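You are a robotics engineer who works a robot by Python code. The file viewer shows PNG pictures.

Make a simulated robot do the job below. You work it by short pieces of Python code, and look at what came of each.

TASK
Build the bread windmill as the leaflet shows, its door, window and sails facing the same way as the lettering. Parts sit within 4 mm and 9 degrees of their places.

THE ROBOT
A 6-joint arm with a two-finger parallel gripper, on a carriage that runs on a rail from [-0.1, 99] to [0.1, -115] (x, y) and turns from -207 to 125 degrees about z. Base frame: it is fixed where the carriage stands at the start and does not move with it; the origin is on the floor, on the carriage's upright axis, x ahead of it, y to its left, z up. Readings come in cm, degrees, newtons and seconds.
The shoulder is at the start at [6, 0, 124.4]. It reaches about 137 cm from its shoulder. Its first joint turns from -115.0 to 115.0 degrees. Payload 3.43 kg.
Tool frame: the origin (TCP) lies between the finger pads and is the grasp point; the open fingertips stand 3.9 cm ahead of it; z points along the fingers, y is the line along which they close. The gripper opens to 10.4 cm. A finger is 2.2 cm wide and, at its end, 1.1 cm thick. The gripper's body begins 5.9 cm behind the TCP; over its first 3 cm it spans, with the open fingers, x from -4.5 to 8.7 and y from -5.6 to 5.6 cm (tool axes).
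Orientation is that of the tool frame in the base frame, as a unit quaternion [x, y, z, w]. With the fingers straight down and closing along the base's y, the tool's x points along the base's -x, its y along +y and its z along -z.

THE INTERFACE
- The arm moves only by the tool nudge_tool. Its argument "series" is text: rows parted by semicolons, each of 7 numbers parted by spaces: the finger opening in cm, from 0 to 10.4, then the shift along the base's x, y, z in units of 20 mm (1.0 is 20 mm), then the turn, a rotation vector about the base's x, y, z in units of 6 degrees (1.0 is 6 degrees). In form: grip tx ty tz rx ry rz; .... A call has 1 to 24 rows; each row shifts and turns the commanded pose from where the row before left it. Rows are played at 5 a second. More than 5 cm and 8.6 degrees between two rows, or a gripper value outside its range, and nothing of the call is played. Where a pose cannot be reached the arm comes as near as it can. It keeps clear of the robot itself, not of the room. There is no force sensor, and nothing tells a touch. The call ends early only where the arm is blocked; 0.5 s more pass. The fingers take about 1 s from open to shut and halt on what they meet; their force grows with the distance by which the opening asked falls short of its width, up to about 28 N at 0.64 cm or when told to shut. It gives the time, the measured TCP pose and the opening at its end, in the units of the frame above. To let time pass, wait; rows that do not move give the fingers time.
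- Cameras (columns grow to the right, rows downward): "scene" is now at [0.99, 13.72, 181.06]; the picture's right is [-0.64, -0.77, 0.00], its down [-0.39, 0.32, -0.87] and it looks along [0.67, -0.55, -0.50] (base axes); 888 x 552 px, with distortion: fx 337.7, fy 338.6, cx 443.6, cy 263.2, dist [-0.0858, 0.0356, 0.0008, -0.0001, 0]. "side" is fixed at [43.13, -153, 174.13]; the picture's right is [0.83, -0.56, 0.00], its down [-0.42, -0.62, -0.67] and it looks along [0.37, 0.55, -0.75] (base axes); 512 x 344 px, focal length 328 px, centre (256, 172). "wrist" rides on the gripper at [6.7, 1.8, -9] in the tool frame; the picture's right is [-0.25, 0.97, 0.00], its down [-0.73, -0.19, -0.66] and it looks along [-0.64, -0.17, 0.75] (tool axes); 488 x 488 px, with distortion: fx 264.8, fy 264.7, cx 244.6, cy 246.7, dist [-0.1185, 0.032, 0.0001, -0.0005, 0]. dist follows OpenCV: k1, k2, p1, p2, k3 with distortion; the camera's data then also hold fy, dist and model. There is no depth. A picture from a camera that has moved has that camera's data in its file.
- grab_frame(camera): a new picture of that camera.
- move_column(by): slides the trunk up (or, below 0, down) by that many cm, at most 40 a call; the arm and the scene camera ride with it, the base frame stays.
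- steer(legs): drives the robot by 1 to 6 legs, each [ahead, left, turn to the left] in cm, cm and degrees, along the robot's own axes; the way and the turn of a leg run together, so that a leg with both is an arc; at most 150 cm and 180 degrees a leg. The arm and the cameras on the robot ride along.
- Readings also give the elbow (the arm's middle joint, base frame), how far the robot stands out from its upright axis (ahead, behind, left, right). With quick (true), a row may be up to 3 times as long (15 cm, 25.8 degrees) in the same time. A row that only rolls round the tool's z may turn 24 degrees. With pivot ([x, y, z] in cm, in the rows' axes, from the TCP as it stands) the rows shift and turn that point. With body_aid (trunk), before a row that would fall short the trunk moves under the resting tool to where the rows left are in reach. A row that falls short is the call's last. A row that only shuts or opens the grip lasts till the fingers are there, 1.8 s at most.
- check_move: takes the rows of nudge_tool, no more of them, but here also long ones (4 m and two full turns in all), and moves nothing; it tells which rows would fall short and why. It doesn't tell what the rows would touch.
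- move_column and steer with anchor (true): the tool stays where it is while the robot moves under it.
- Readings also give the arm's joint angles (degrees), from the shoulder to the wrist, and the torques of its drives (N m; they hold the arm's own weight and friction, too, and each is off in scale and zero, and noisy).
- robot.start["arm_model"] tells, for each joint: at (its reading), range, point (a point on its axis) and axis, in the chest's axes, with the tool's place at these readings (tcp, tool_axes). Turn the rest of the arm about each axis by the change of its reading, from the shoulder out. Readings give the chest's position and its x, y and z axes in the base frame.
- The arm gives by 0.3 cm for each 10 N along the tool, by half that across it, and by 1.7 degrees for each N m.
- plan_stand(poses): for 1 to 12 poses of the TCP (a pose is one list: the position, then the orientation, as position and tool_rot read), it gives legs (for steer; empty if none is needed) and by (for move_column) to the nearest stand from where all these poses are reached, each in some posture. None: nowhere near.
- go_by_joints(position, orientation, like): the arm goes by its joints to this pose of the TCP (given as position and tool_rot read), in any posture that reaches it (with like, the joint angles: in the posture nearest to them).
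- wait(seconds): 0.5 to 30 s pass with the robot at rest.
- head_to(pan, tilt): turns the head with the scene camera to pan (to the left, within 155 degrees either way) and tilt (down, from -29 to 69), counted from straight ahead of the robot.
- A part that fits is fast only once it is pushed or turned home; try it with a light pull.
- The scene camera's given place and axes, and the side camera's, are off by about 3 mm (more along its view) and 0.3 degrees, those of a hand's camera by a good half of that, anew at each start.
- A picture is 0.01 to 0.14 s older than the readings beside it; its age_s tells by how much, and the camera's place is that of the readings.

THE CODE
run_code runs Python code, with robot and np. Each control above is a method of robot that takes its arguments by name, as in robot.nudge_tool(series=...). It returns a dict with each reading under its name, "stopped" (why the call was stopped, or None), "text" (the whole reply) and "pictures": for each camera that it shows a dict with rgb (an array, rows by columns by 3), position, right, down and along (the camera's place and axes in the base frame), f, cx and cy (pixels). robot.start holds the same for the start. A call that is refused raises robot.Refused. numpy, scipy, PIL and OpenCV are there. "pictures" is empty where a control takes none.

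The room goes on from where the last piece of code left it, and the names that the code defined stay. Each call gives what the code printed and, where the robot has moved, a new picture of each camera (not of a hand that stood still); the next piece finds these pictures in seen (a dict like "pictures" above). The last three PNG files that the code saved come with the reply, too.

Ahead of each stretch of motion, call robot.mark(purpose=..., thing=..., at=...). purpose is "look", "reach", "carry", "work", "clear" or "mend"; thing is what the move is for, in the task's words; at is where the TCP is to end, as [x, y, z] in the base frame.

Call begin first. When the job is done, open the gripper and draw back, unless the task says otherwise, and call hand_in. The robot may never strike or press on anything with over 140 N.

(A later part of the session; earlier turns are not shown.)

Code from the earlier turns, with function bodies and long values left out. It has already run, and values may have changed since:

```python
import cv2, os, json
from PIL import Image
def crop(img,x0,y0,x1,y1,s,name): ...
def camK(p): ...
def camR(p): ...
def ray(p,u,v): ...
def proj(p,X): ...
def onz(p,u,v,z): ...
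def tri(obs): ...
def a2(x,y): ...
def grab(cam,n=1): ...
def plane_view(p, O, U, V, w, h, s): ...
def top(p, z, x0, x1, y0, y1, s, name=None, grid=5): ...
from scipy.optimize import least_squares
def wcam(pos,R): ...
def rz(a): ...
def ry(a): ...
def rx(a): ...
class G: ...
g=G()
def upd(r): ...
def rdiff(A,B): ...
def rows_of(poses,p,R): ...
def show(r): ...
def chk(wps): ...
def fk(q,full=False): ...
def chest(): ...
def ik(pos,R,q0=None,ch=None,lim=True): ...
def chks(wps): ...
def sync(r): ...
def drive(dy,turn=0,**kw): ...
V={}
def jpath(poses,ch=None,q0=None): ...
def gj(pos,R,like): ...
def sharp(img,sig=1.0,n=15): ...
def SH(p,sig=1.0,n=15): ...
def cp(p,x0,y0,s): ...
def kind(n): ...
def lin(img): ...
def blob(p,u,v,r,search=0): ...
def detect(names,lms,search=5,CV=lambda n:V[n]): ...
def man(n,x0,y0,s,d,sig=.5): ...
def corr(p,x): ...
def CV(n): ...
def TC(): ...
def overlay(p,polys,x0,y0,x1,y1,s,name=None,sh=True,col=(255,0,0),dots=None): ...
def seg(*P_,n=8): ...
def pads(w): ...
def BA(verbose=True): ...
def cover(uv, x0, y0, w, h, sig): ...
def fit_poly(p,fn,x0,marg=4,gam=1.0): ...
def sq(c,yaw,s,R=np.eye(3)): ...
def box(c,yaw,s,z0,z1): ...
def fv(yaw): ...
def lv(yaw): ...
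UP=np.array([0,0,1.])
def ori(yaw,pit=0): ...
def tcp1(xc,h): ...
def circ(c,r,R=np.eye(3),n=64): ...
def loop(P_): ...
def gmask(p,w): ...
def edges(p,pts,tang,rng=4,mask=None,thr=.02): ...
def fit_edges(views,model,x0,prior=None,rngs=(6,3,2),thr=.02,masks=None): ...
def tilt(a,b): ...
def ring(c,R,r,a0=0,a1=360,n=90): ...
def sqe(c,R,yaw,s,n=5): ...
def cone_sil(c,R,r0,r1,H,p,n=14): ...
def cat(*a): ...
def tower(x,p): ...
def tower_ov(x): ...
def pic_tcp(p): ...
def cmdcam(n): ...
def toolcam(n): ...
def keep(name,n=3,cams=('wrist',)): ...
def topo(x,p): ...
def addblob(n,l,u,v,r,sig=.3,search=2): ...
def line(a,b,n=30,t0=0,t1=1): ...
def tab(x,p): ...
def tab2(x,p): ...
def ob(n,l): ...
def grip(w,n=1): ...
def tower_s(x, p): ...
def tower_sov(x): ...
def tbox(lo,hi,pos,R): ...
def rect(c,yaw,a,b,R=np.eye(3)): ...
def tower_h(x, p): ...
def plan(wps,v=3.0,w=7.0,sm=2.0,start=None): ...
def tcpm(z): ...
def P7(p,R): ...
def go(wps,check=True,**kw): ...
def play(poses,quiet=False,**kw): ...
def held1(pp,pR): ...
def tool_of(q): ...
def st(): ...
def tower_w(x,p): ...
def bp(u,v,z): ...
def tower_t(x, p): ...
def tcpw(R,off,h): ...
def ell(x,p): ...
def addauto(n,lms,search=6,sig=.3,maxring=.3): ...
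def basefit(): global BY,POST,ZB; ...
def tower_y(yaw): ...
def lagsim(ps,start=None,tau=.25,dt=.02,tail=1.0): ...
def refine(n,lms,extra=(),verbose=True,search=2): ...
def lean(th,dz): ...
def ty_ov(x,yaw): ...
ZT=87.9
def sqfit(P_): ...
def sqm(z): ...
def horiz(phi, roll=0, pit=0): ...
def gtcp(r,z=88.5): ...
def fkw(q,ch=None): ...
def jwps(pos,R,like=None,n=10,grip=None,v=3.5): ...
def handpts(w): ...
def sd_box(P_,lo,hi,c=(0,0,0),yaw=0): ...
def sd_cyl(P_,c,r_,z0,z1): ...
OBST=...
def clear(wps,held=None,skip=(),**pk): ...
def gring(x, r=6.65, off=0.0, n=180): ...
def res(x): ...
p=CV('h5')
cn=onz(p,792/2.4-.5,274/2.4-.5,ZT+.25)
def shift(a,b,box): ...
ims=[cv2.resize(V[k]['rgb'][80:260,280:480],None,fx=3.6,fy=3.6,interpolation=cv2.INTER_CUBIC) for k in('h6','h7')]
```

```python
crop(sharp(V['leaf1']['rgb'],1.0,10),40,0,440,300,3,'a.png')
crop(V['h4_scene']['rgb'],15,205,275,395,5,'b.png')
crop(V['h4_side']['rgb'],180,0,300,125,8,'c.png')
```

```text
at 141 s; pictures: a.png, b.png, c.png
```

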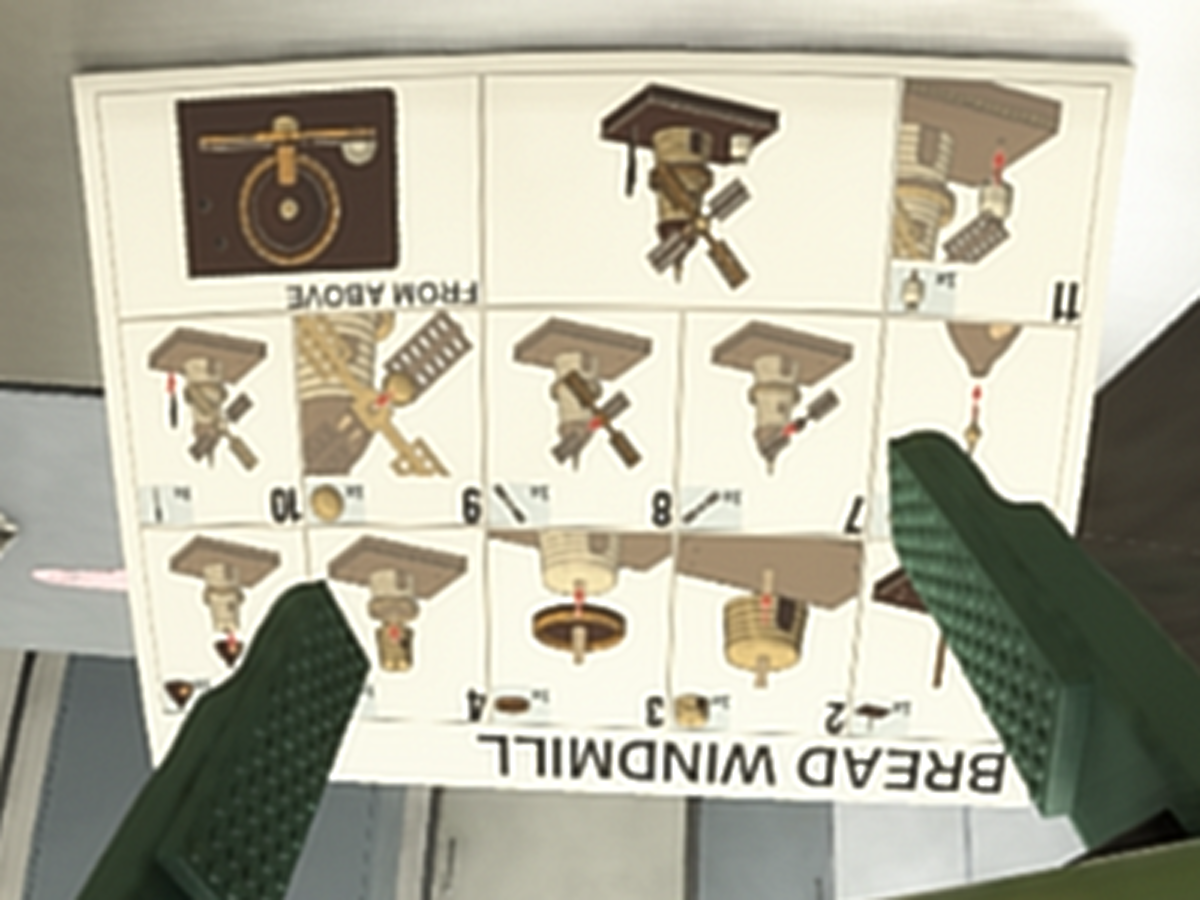

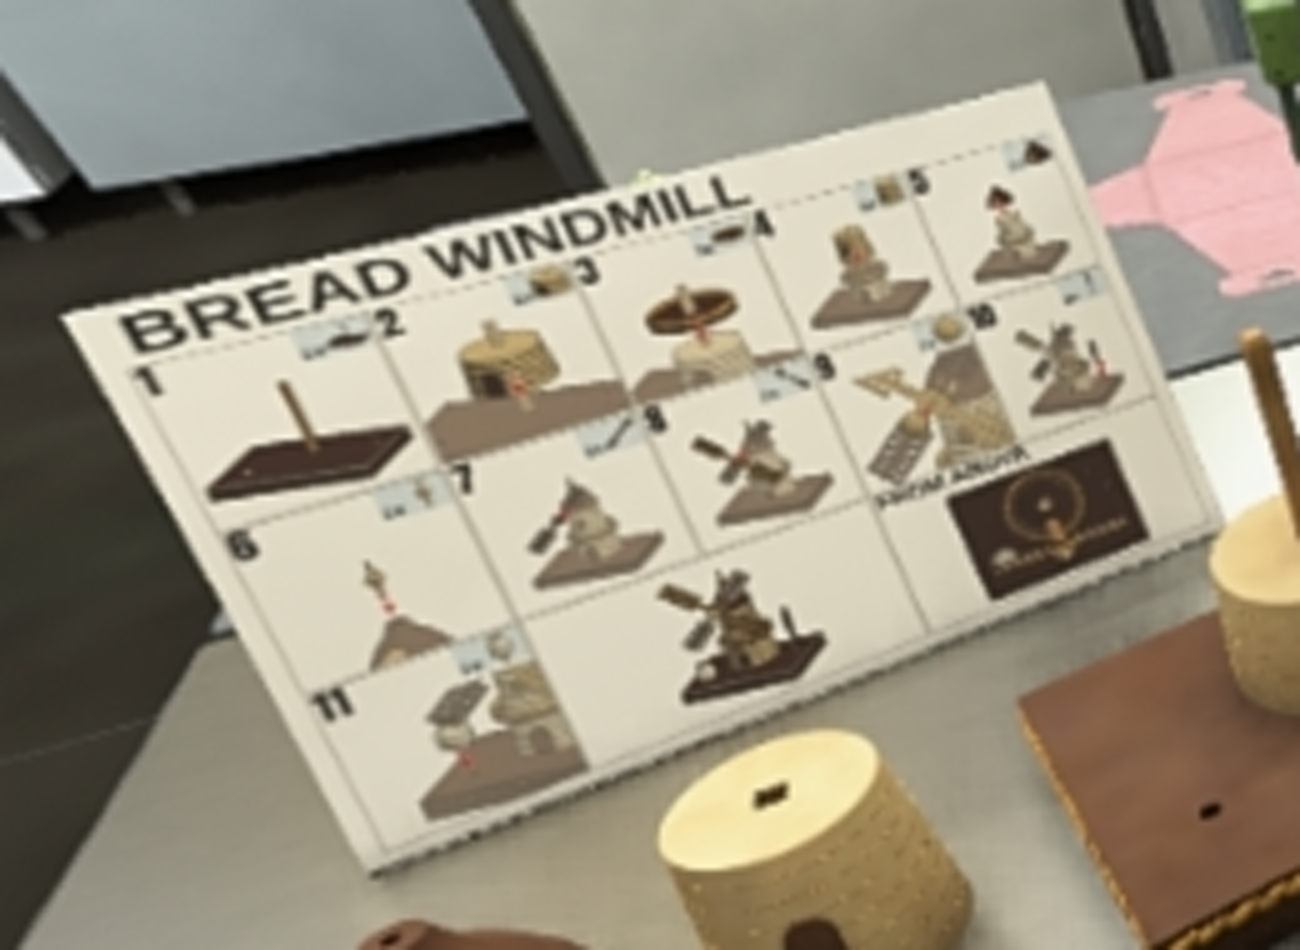

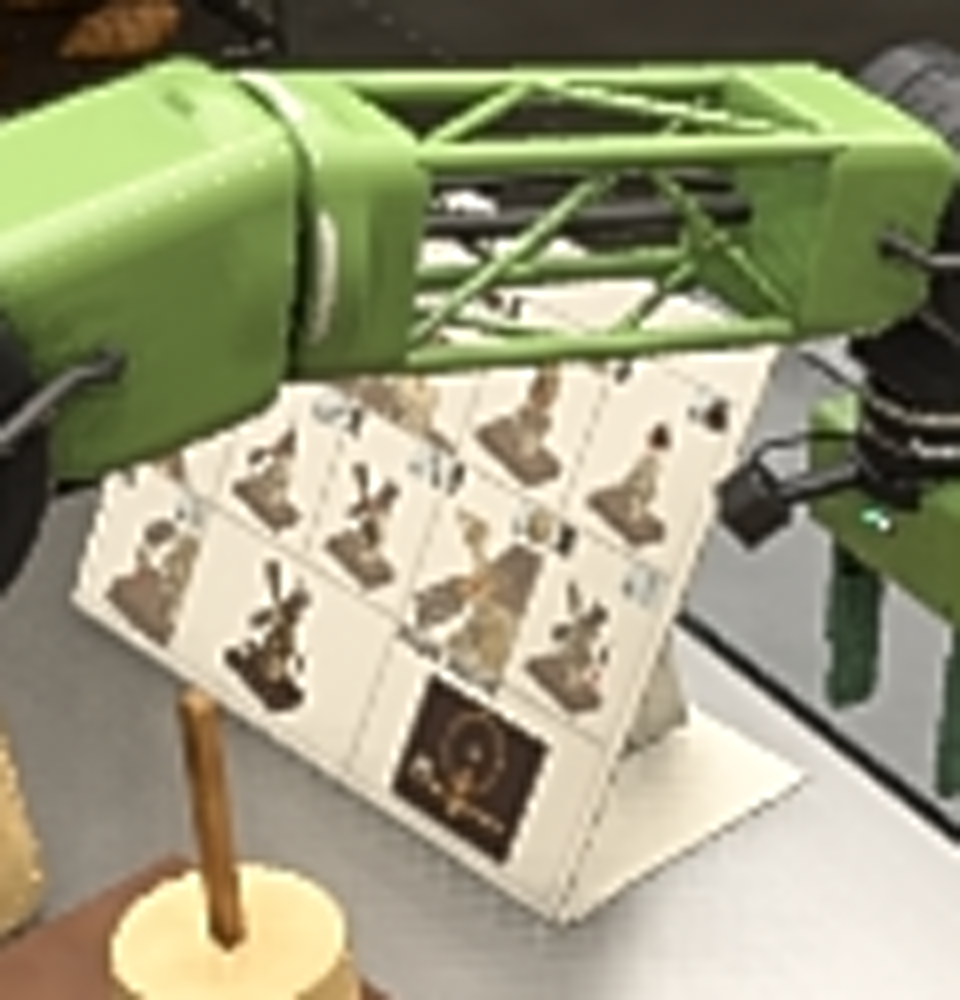

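```python
A_=cp(CV('leaf1'),40,0,3);B_=cp(CV('h4_scene'),15,205,5);S_=cp(CV('h1_side'),170,0,6);W_=cp(CV('h5'),0,0,2.4)
obs={'BR':[A_(72,75),S_(478,690),W_(794,274)],'BL':[A_(1133,66),B_(367,873),S_(115,452)],'TR':[B_(1043,81),S_(642,258)],'TL':[B_(61,316),S_(232,55)]}
for k,o in obs.items(): print(k,*tri(o))
def board(x):
    O=np.array([x[0],x[1],x[2]]);l=lv(x[3]);u=np.sin(np.radians(x[4]))*fv(x[3])+np.cos(np.radians(x[4]))*UP
    return dict(BR=O,BL=O+l*x[5],TR=O+u*x[6],TL=O+l*x[5]+u*x[6])
def res(x):
    b=board(x);return np.concatenate([proj(p,b[k])[0]-[u,v] for k,o in obs.items() for p,u,v in o])
r=least_squares(res,[101.6,-62.4,88.2,9.3,30,42.6,30]);LF=r.x;print(LF,np.round(r.fun,1))
# gussets of the other stand / this stand
print('gusset foot end',onz(*cp(CV('h4_side'),180,0,8)(688,722),ZT+.2),'foot corner',onz(*cp(CV('h4_side'),180,0,8)(805,775),ZT+.2))
p=CV('h1_scene');Q=cp(p,0,0,1.6)
for nm,uv,z in [('cab top corner',(1152,490),90),('cab bottom',(1062,690),0),('coffee leg near',(826,556),0),('coffee leg back',(868,470),0),('table leg',(600,775),0),('shelf corner',(593,738),20)]:
    print(nm,onz(*Q(*uv),z))
Image.fromarray(cv2.resize(V['h7_scene']['rgb'][150:552,400:888],None,fx=3,fy=3,interpolation=cv2.INTER_CUBIC)).save('a.png')
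Image.fromarray(cv2.resize((255*(V['h1_scene']['rgb'][150:552,300:888]/255.)**.6).astype(np.uint8),None,fx=2.5,fy=2.5,interpolation=cv2.INTER_CUBIC)).save('b.png')
```

```text
BR [101.81 -62.38  88.54] [0.1, 0.21, 0.27]
BL [ 95.12 -20.89  88.38] [0.04, 0.06, 0.1]
TR [116.42 -59.92 114.51] [0.05, 0.05]
TL [110.21 -18.32 114.32] [0.02, 0.02]
[101.66 -62.35  88.45   8.99  29.87  41.97  30.04] [-1.2 -2.4 -0.8  0.6  1.   1.7  0.2 -0.1 -0.   0.  -0.  -0.3  0.4  0.1  0.2 -0.   0.3 -0.4 -0.5 -0. ]
gusset foot end [118.28 -51.21  88.1 ] foot corner [120.68 -58.96  88.1 ]
cab top corner [ -34.75 -192.78   90.  ]
cab bottom [ -46.83 -215.48    0.  ]
coffee leg near [  38.84 -238.34    0.  ]
coffee leg back [  38.62 -306.57    0.  ]
table leg [  66.78 -127.48    0.  ]
shelf corner [  65.98 -126.98   20.  ]
at 141 s; pictures: a.png, b.png
```

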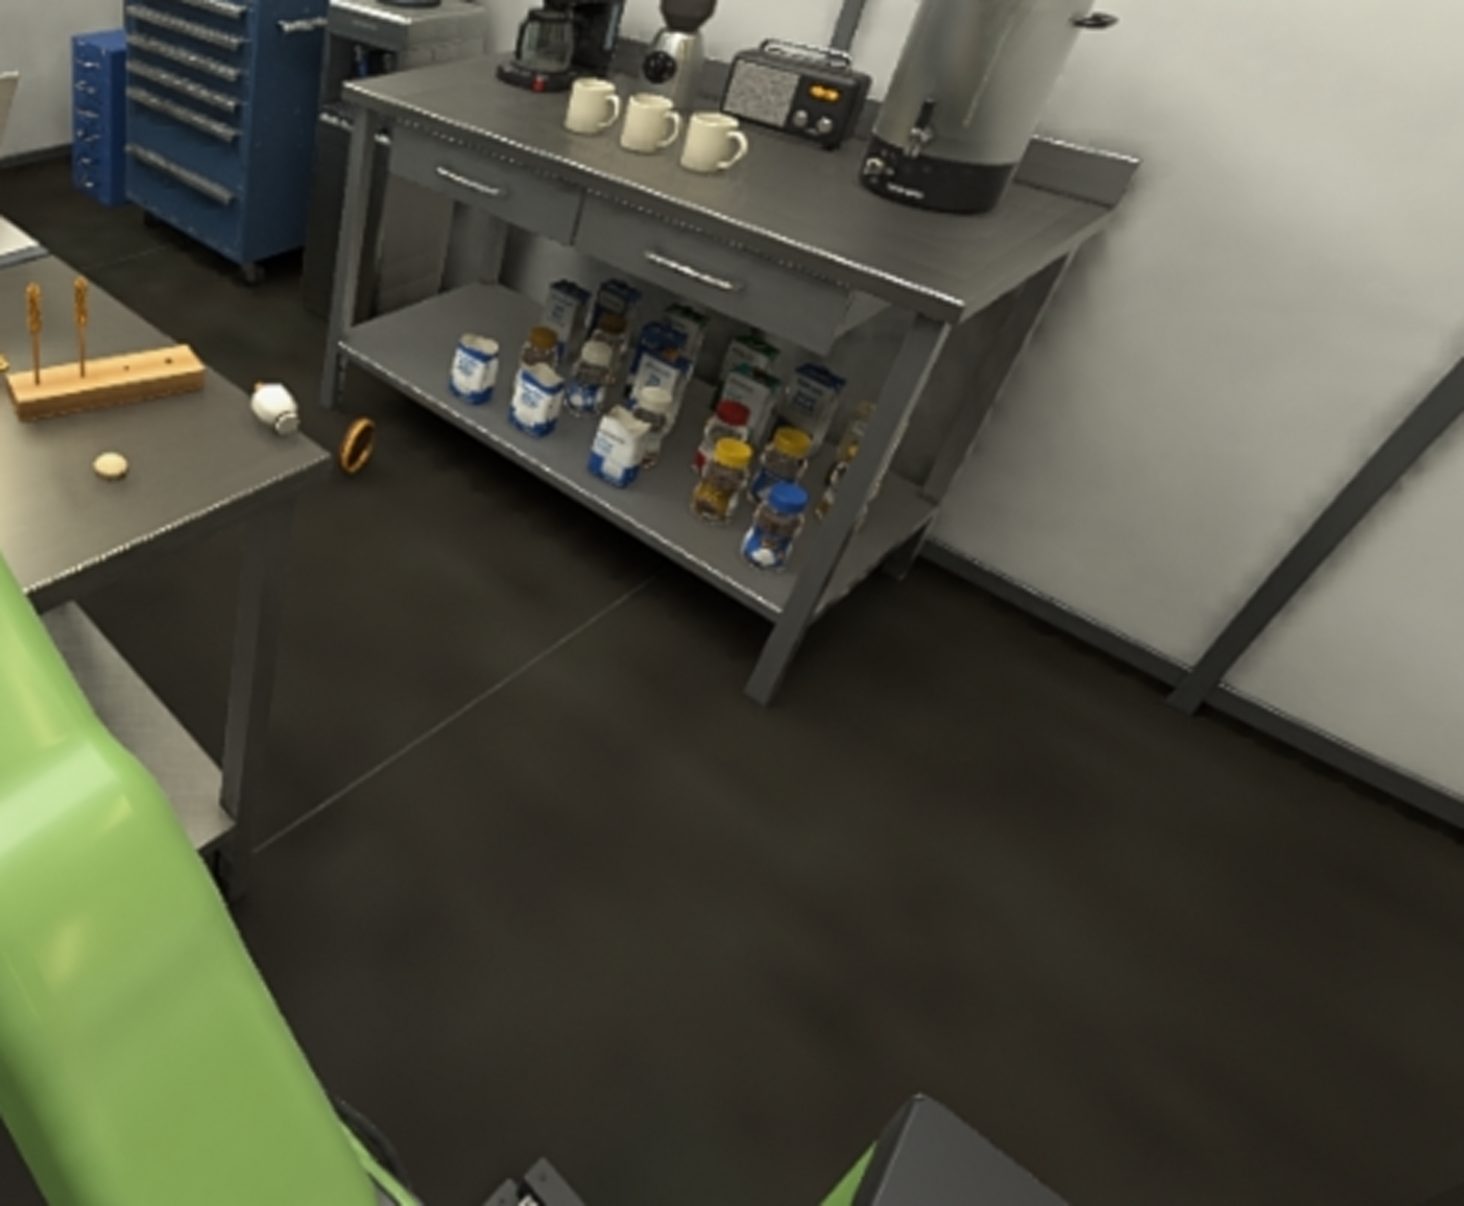

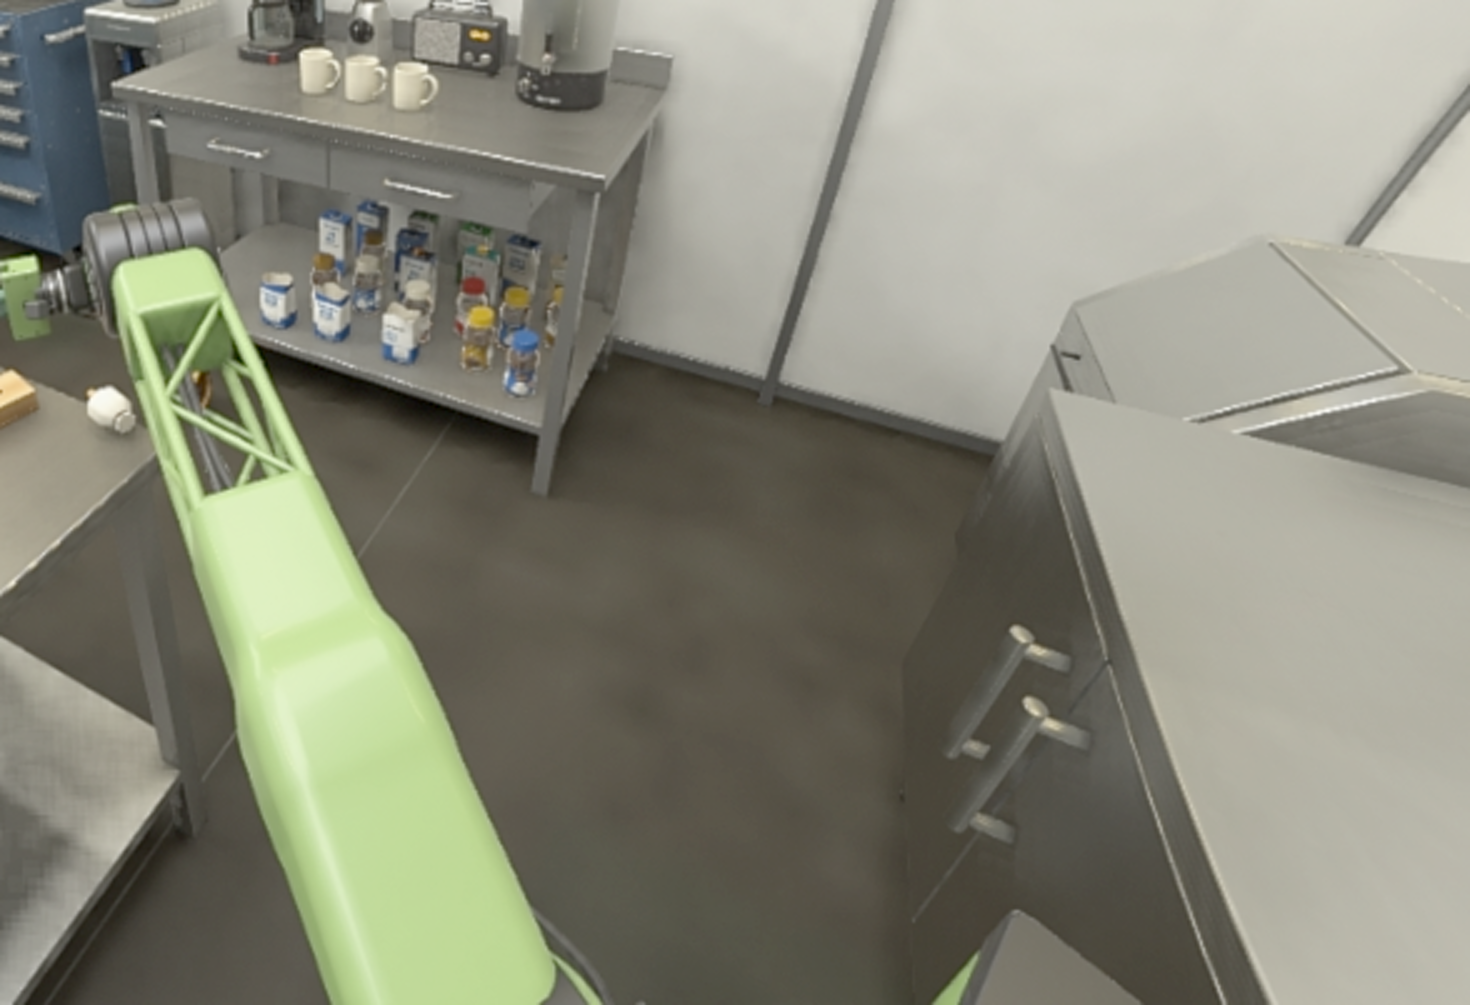

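```python
Q1=cp(CV('h7_scene'),400,150,3);Q2=cp(CV('h1_scene'),300,150,2.5);Q3=cp(CV('w38_scene'),0,0,1.7);Q4=cp(CV('w3_scene'),0,0,1.7)
print('far front leg',onz(*Q1(328,406),0),onz(*Q3(803,489),0))
print('near front leg',onz(*Q1(763,705),0),onz(*Q3(1045,641),0),onz(*Q4(1103,568),0))
print('shelf near end',tri([Q1(780,612),Q2(541,429),Q3(1052,587),Q4(1111,517)]))
print('shelf far end',tri([Q1(340,343),Q3(806,452)]), onz(*Q1(340,343),20),onz(*Q3(806,452),20))
print('top near corner',tri([Q1(961,304),Q2(603,178),Q3(1141,420),Q4(1197,349)]))
print('top far corner',tri([Q1(343,85),Q2(112,86),Q3(799,304),Q4(868,266)]))
for uv in [(1052,390),(1110,660),(1268,1003)]: print('cab',onz(*Q2(*uv),90))
p=CV('h3');print([onz(p,*uv,20) for uv in [(0,173),(100,237),(196,293)]], onz(p,203,271,0))
```

```text
far front leg [ 161.47 -239.13    0.  ] [ 160.32 -238.65    0.  ]
near front leg [  37.5  -238.08    0.  ] [  38.66 -238.38    0.  ] [  38.29 -238.23    0.  ]
shelf near end (array([  41.4 , -235.65,   23.52]), [0.48, 0.85, 1.15, 0.35])
shelf far end (array([ 153.21, -231.69,   26.41]), [0.04, 0.04]) [ 160.95 -240.12   20.  ] [ 160.73 -239.57   20.  ]
top near corner (array([  36.1 , -236.61,   88.59]), [0.18, 0.22, 0.74, 0.5])
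top far corner (array([ 164.27, -234.18,   89.48]), [0.11, 0.27, 0.07, 0.12])
cab [ -34.99 -193.13   90.  ]
cab [ -32.5  -146.78   90.  ]
cab [ -34.6 -121.5   90. ]
[array([  51.97, -237.2 ,   20.  ]), array([  99.81, -238.6 ,   20.  ]), array([ 159.37, -238.07,   20.  ])] [ 162.3 -238.7    0. ]
at 141 s; pictures: none, as the robot has not moved
```

```python
p=CV('h7');c7=onz(p,329.5+5.0,113.7-1.0,88.45);c5=onz(CV('h5'),329.5,113.7,88.45);print(c5,c7)
LO=np.array([101.66,-62.35,88.42])+(c7-c5);LY=9.1;LO0=np.array([101.66,-62.35,88.42])
Ll=lv(LY);Lu=.5*fv(LY)+.866*UP;Ln=-.866*fv(LY)+.5*UP
def standpts(step=3):
    # in (w,s,n) board coordinates, n = front normal
    P_=[[w,s,0] for w in np.linspace(0,42,15) for s in np.linspace(0,30,11)]
    P_+=[[w,d*.5-.35,-d*.866-.2] for w in np.linspace(0,42,15) for d in np.linspace(0,19.4,6)]
    for w in (8.4,33.6):
        P_+=[[w,(1-t)*23+t*9,-t*15.6] for t in np.linspace(0,1,6)]
    return np.array(P_,float)
SP=standpts();LB=np.array([Ll,Lu,Ln]).T
def boxd(X,lo,hi):
    q=np.maximum(np.array(lo)-X,X-np.array(hi));return np.linalg.norm(np.maximum(q,0),axis=1)+np.minimum(q.max(1),0)
def leafd(X):
    Y=(X-LO)@LB;F=(X-LO)@np.array([Ll,fv(LY),UP]).T
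    return np.minimum.reduce([boxd(Y,[0,0,-.3],[42,30,0]),boxd(F,[0,0,-.6],[42,19.4,-.2]),np.maximum(boxd(F,[8.2,0,-.6],[33.8,18,21]),Y[:,2])])
OBST['leaflet']=leafd
be=np.radians(12);zt=np.cos(be)*Ll-np.sin(be)*Lu;RL=np.array([np.cross(Ln,zt),Ln,zt]).T
EL=LO+21*Lu-.14*Ln;PL=EL+2.1*zt;PLpre=EL-6.5*zt
for P_ in (PLpre,PL):
    for lk in ([0,66,0,31,90,98,30],[0,66,0,31,90,98,-100]):
        print(P_,ik(P_,RL,lk))
SPt=(LO+SP@LB.T-PL)@RL
print('corners in tool',[(np.round((LO+LB@np.array(c)-PL)@RL,1)) for c in ([0,0,0],[0,30,0],[42,0,0],[42,30,0])])
```

```text
[101.55 -62.47  88.45] [101.52 -62.18  88.45]
[113.79 -66.55 107.71] (array([ 10.38,  73.94,   0.  ,  23.41,  76.47, 108.34, -70.85]), 5.7129133235361745e-06)
[113.79 -66.55 107.71] (array([ 10.38,  73.94,   0.  ,  23.41,  76.47, 108.34, -70.85]), 3.070421735676118e-06)
[111.58 -58.38 106.16] (array([  6.29,  68.42,   0.  ,  38.91,  74.99, 101.98, -79.84]), 4.206800987629874e-06)
[111.58 -58.38 106.16] (array([  6.29,  68.42,   0.  ,  38.91,  74.99, 101.98, -79.84]), 5.606459555568061e-07)
corners in tool [array([20.5,  0.1,  2.3]), array([-8.8,  0.1, -4. ]), array([11.8,  0.1, 43.3]), array([-17.5,   0.1,  37.1])]
at 141 s; pictures: none, as the robot has not moved
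```

```python
PLpre=EL-6.0*zt
w0=jwps(PLpre,RL,like=[10,74,0,23,76,108,-70],n=12,grip=3.2,v=3.5)
ts=np.linspace(0,1,13)[1:]
wps=[(w[0]+np.array([-1.0,-7.5,0])*np.sin(np.pi*t)**.8,w[1],w[2],w[3]) for w,t in zip(w0,ts)]
print(np.round([w[0] for w in wps],1))
clear(wps,v=3.5,w=8)
q=None
for w in wps:
    q,e=ik(w[0],w[1],q);print(np.round(q),round(e,2))
ps=plan(wps,v=3.5,w=8);print(robot.check_move(series='; '.join(rows_of(ps,g.pos,g.R)))['text'])
```

```text
[[105.2 -69.4  94.7]
 [106.  -70.4  94.7]
 [106.9 -70.9  95. ]
 [107.9 -71.1  95.5]
 [108.9 -71.   96.4]
 [109.9 -70.7  97.5]
 [110.9 -70.2  98.9]
 [111.8 -69.6 100.4]
 [112.5 -68.9 102.1]
 [113.1 -68.1 103.9]
 [113.5 -67.3 105.8]
 [113.7 -66.1 107.6]]
16 rows; clearance {'table': (1.94, 0.9), 'leaflet': (0.08, 0.0)}
[  2.  54.   0.  67.   6.  62. -11.] 0.0
[  4.  55.   0.  64.  13.  66. -18.] 0.0
[  6.  57.   0.  60.  19.  70. -24.] 0.0
[  7.  58.   0.  57.  25.  75. -30.] 0.0
[  8.  60.   0.  53.  31.  80. -36.] 0.0
[  9.  62.   0.  50.  37.  84. -42.] 0.0
[ 10.  64.   0.  46.  43.  89. -47.] 0.0
[ 10.  66.   0.  42.  50.  93. -52.] 0.0
[ 11.  67.   0.  38.  56.  97. -57.] 0.0
[ 11.  69.   0.  34.  63. 101. -62.] 0.0
[ 11.  71.   0.  29.  69. 105. -67.] 0.0
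[ 10.  73.   0.  25.  76. 108. -72.] 0.0
every row is in reach
at 141 s; pictures: scene, wrist, side
```

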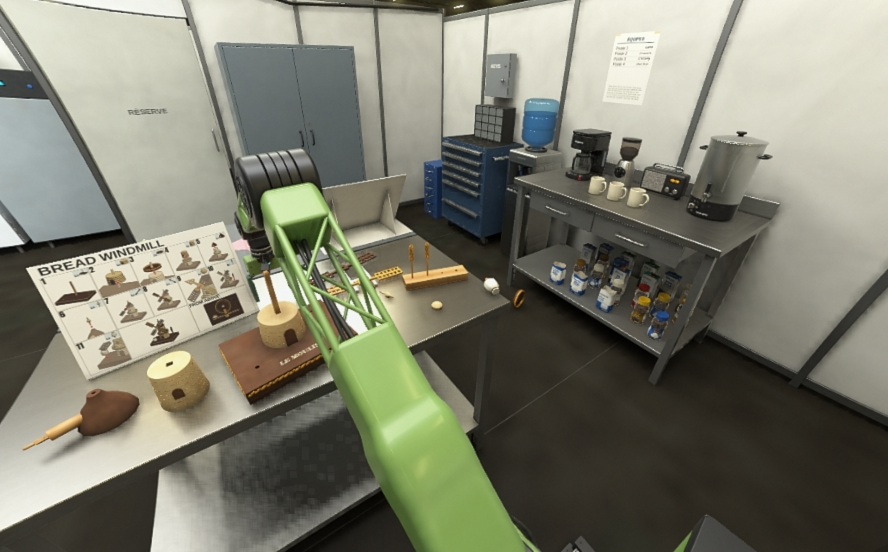

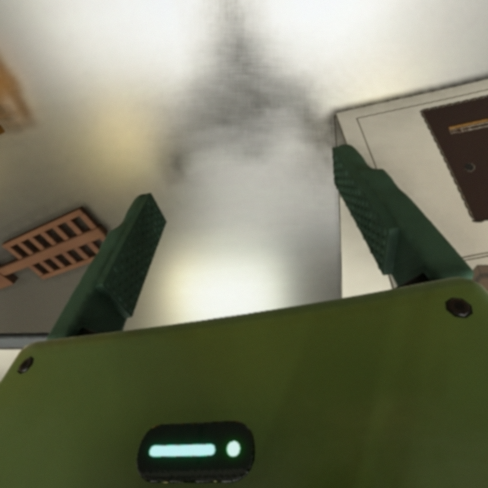

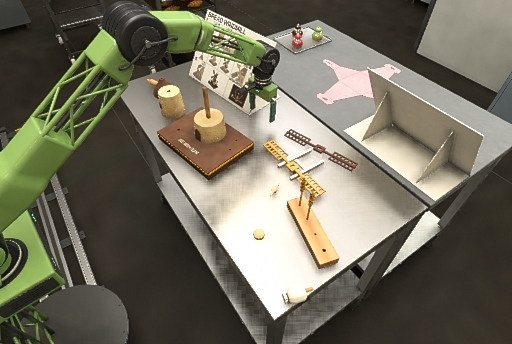

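```python
def clear_t(wps,keys,held=None,**pk):
    ps=plan(wps,**pk);sim=lagsim(ps,dt=.05);ws=np.interp([s[0]-.1 for s in sim],np.arange(len(ps)+1)*.2,[g.grip]+[a[2] for a in ps]);o=[]
    for (t,p,R),w in list(zip(sim,ws))[::6]:
        H=handpts(max(w,0));H=p+(np.vstack([H,held]) if held is not None else H)@R.T
        o.append([t]+[OBST[k](H).min() for k in keys])
    o=np.array(o);print('t',np.round(o[:,0],1))
    for i,k in enumerate(keys): print(k,np.round(o[:,i+1],1))
    return o
wps=[(w[0]+np.array([-1.0,-8,3.0])*np.sin(np.pi*t)**.7,w[1],w[2],w[3]) for w,t in zip(w0,ts)]
wps[-1]=w0[-1]
o=clear_t(wps,['leaflet','table'],v=3.5,w=8)
assert o[2:,1].min()>0.7
robot.mark(purpose='mend',thing='leaflet stand (reach aid for the fallen gallery)',at=[float(a) for a in PL])
go(wps,v=3.5,w=8)
keep('h8',n=4,cams=('wrist','side'));st()
p=CV('h8')
def bl(*cs): return np.vstack([np.linspace(LO+LB@np.array(a,float),LO+LB@np.array(b,float),20) for a,b in zip(cs[:-1],cs[1:])])
overlay(p,[bl([0,12,0],[0,30,0],[42,30,0],[42,0,0])],0,0,488,488,2.4,'a.png',sh=False)
```

```text
t [0.  0.3 0.6 0.9 1.2 1.5 1.8 2.1 2.4 2.7 3.  3.3 3.6 3.9]
leaflet [0.1 0.3 2.1 3.5 4.1 4.4 4.4 4.3 4.2 3.8 3.  2.5 2.4 2.3]
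table [ 3.1  3.2  3.5  4.   5.   6.4  8.  10.  12.  14.  14.3 13.8 13.7 13.7]
t 145.0 pos [113.64, -66.08, 107.57] err [-0.02 -0.   -0.05] rot err [-0.08 -0.1   0.31] grip 3.3 J [10.4, 73.4, 0.0, 24.9, 76.0, 108.1, -71.9] stopped None
h8 pic-cmd [ 0.18 -0.03  0.05] [-0.1  -0.07  0.37]
tq [2.33, -89.72, -0.03, -12.19, 0.74, 0.45, 0.14]
at 145 s; pictures: scene, wrist, side, a.png
```

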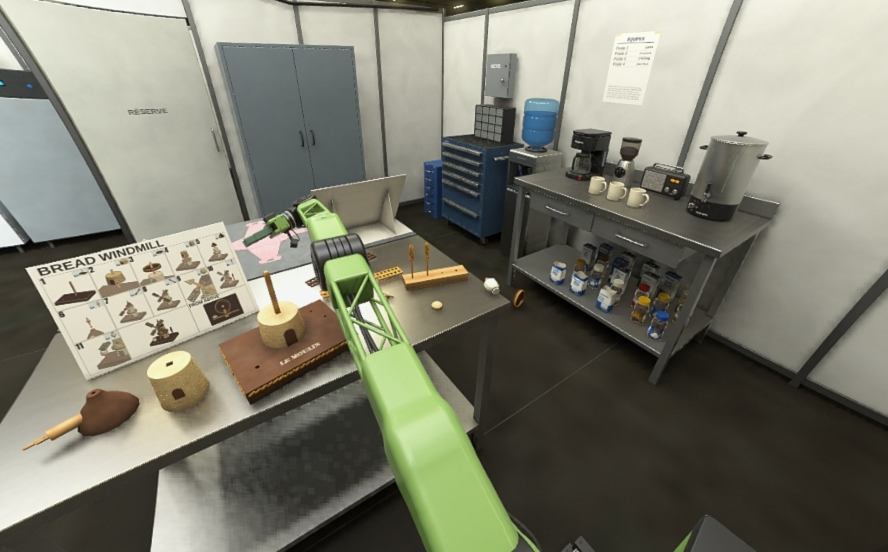

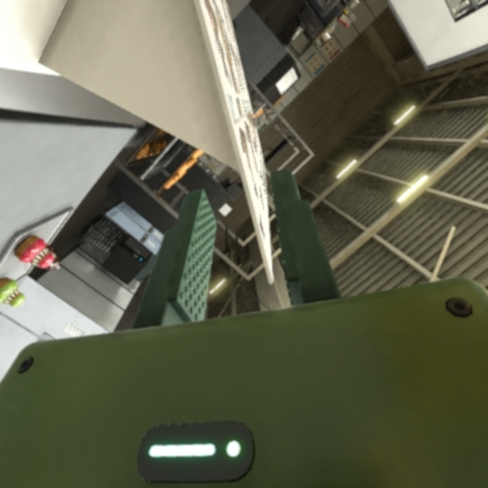

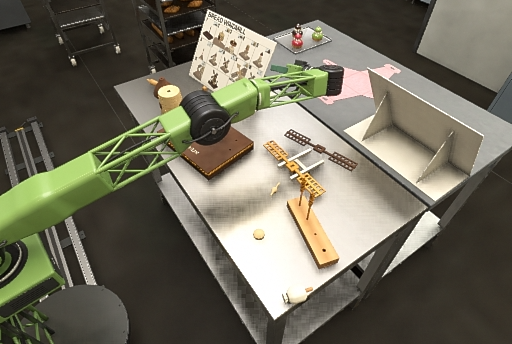

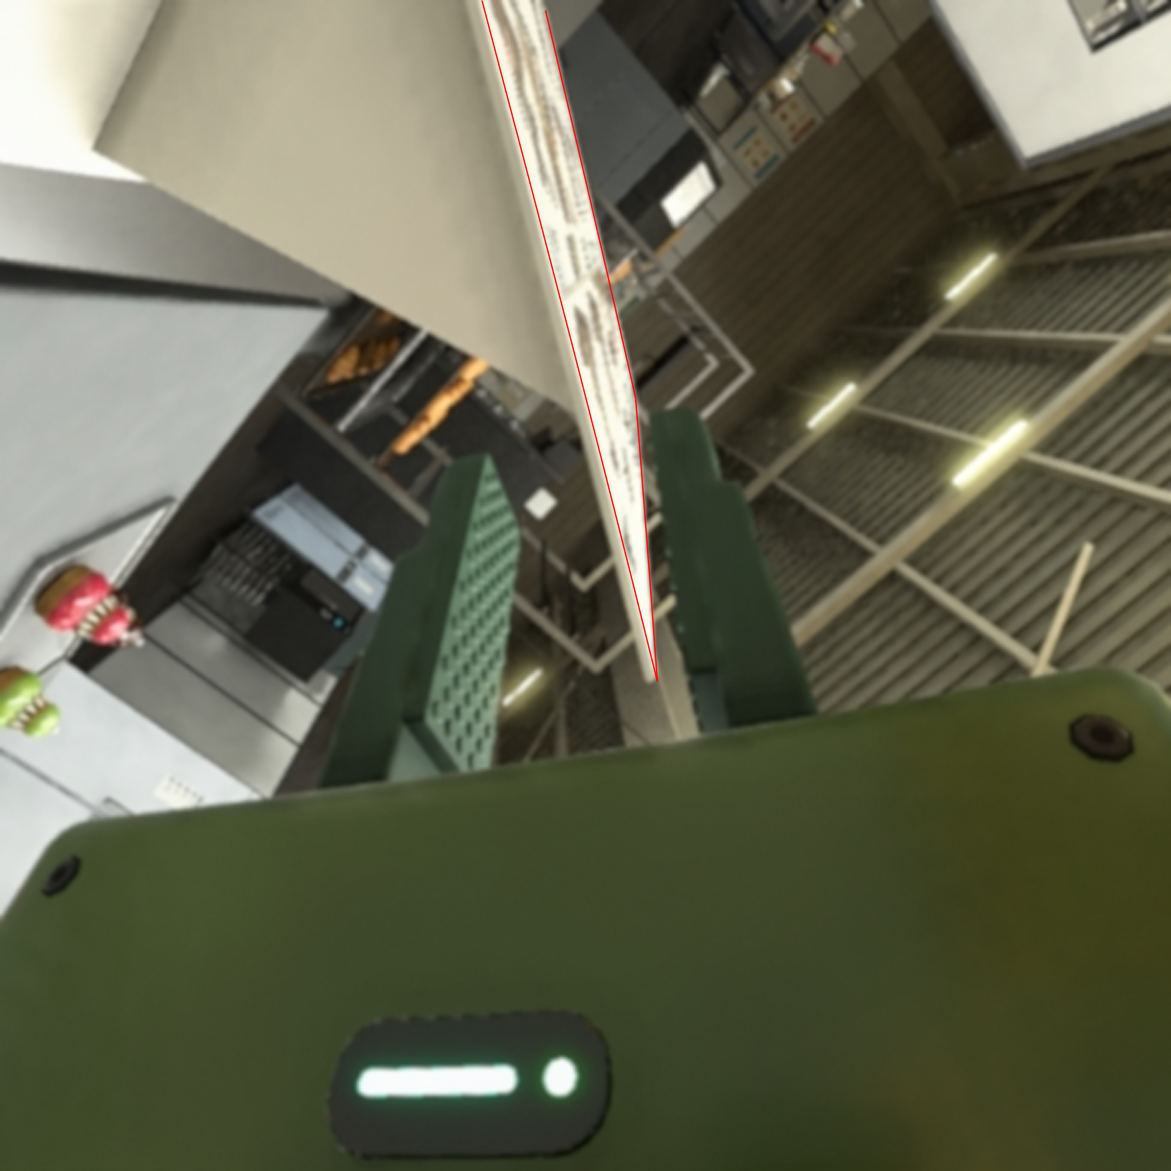

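```python
go([(PL,RL,2.4,2.0)])
st()
grip(0.0,1);st()
keep('h9',n=4,cams=('wrist','side','scene'))
overlay(CV('h9'),[bl([0,12,0],[0,30,0],[42,30,0],[42,0,0])],0,0,488,488,2.4,'a.png',sh=False)
```

```text
t 147.1 pos [111.5, -58.44, 106.24] err [-0.08 -0.06  0.08] rot err [-0.   -0.39  0.27] grip 2.5 J [6.5, 68.3, 0.0, 39.1, 74.8, 102.0, -80.4] stopped None
tq [2.33, -87.76, -0.26, -12.49, 0.75, 0.61, 0.12]
t 148.0 pos [111.49, -58.44, 106.25] err [-0.09 -0.06  0.09] rot err [-0.06 -0.08  0.12] grip 0.28 J [6.5, 68.3, 0.0, 39.2, 74.8, 102.0, -80.2] stopped None
tq [2.42, -87.08, 0.84, -11.21, 0.89, 0.54, 0.09]
h9 pic-cmd [-0.04 -0.03  0.1 ] [ 0.08 -0.2   0.26]
at 148 s; pictures: scene, wrist, side, a.png
```

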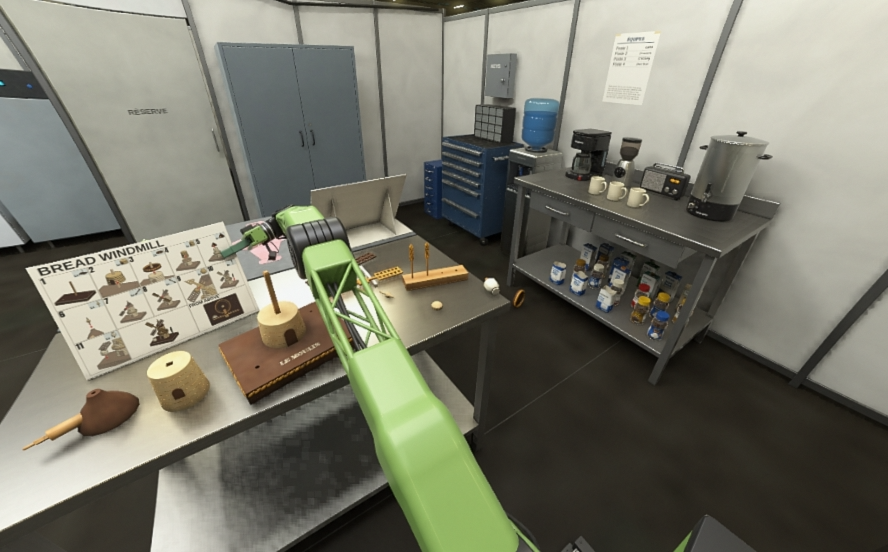

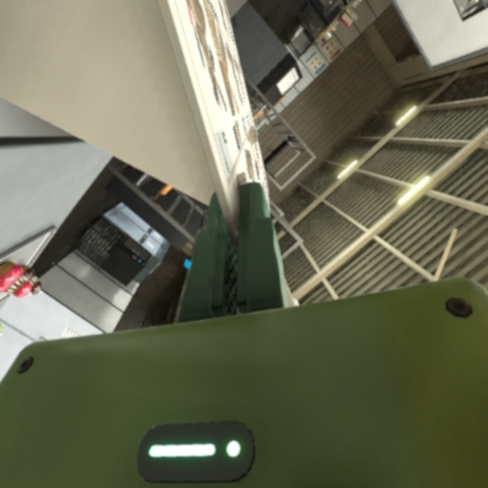

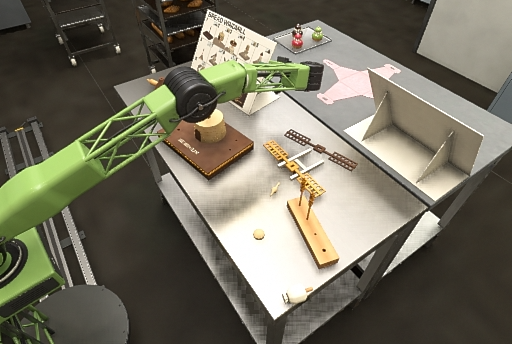

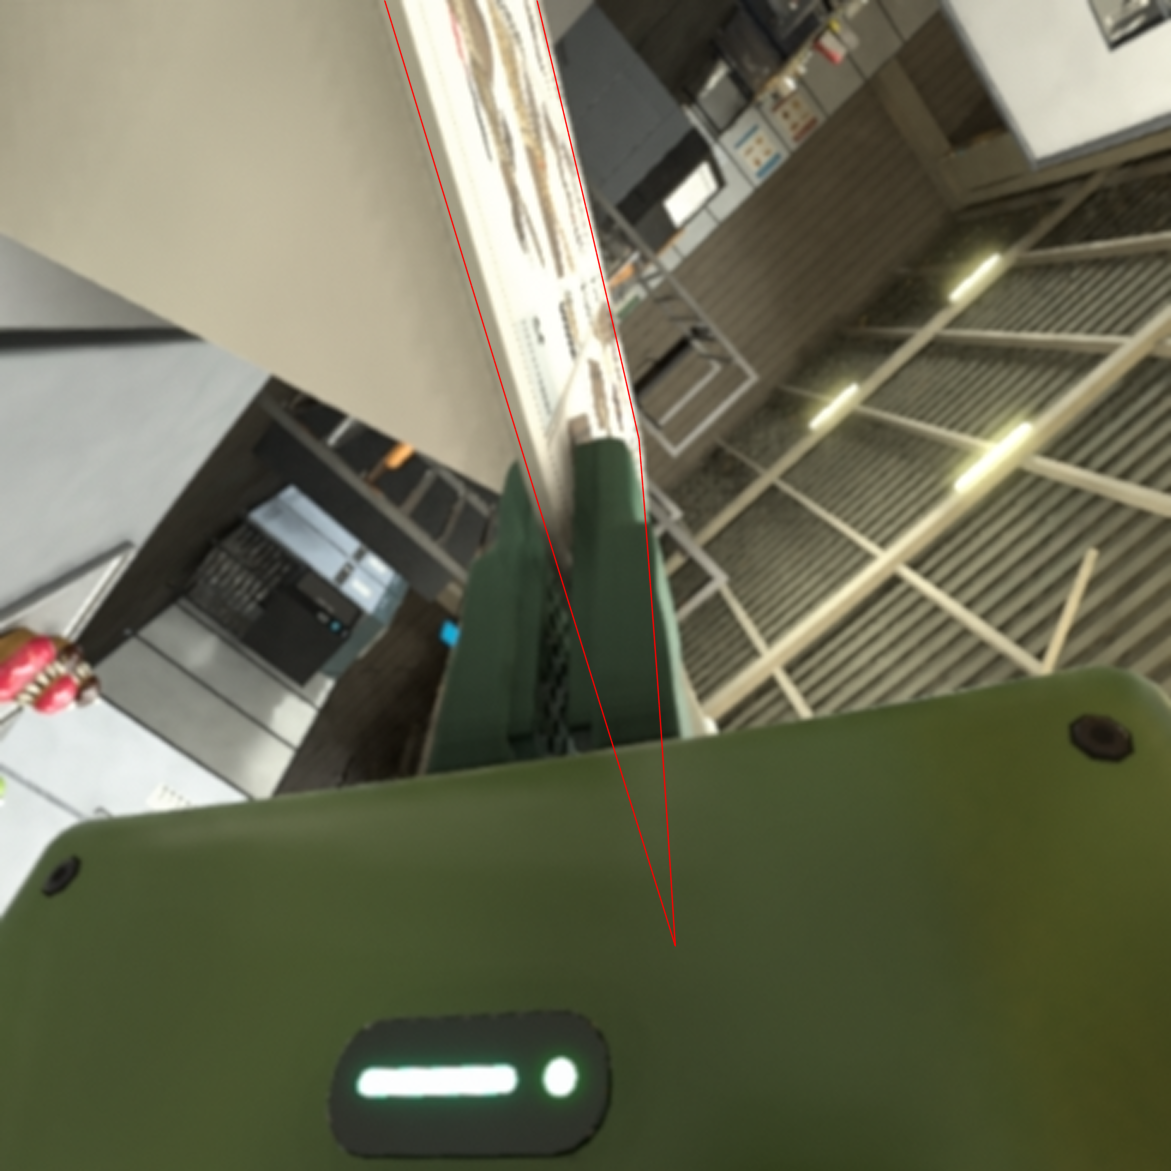

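```python
robot.mark(purpose='mend',thing='leaflet stand (carry it to the fallen gallery as a reach aid)',at=[float(a) for a in PL+[0,0,3]])
go([(PL+[0,0,3],RL,0.0,1.2)]);st()
keep('h10',n=4,cams=('wrist','side','scene'))
print(shift('h9','h10',(20,80,160,190)))
def held_lines(p,R,T=None):
    cs=[[0,0,0],[0,30,0],[42,30,0],[42,0,0],[0,0,0]]
    X=np.vstack([np.linspace(np.array(a,float),np.array(b,float),20) for a,b in zip(cs[:-1],cs[1:])])
    Xt=(LO+X@LB.T-PL)@RL
    if T is not None: Xt=Xt@T.T
    return p+Xt@R.T
a=overlay(CV('h10_scene'),[held_lines(g.mpos,g.mR)],15,195,275,395,4,sh=False)
b=cv2.resize(np.vstack([V['h9']['rgb'][:260,:320],V['h10']['rgb'][:260,:320]]),(492,800))
Image.fromarray(np.hstack([a,b])).save('a.png')
```

```text
t 149.3 pos [111.6, -58.44, 109.29] err [ 0.02 -0.06  0.13] rot err [-0.41 -0.09  0.22] grip 0.32 J [6.5, 67.5, 0.0, 37.4, 75.1, 102.7, -77.5] stopped None
tq [1.28, -89.75, 0.27, -12.95, 1.52, 0.89, -0.04]
h10 pic-cmd [ 0.07 -0.09  0.11] [-0.33 -0.13  0.29]
(array([-10.83,  -5.66], dtype=float32), 0.861)
at 149 s; pictures: scene, wrist, side, a.png
```

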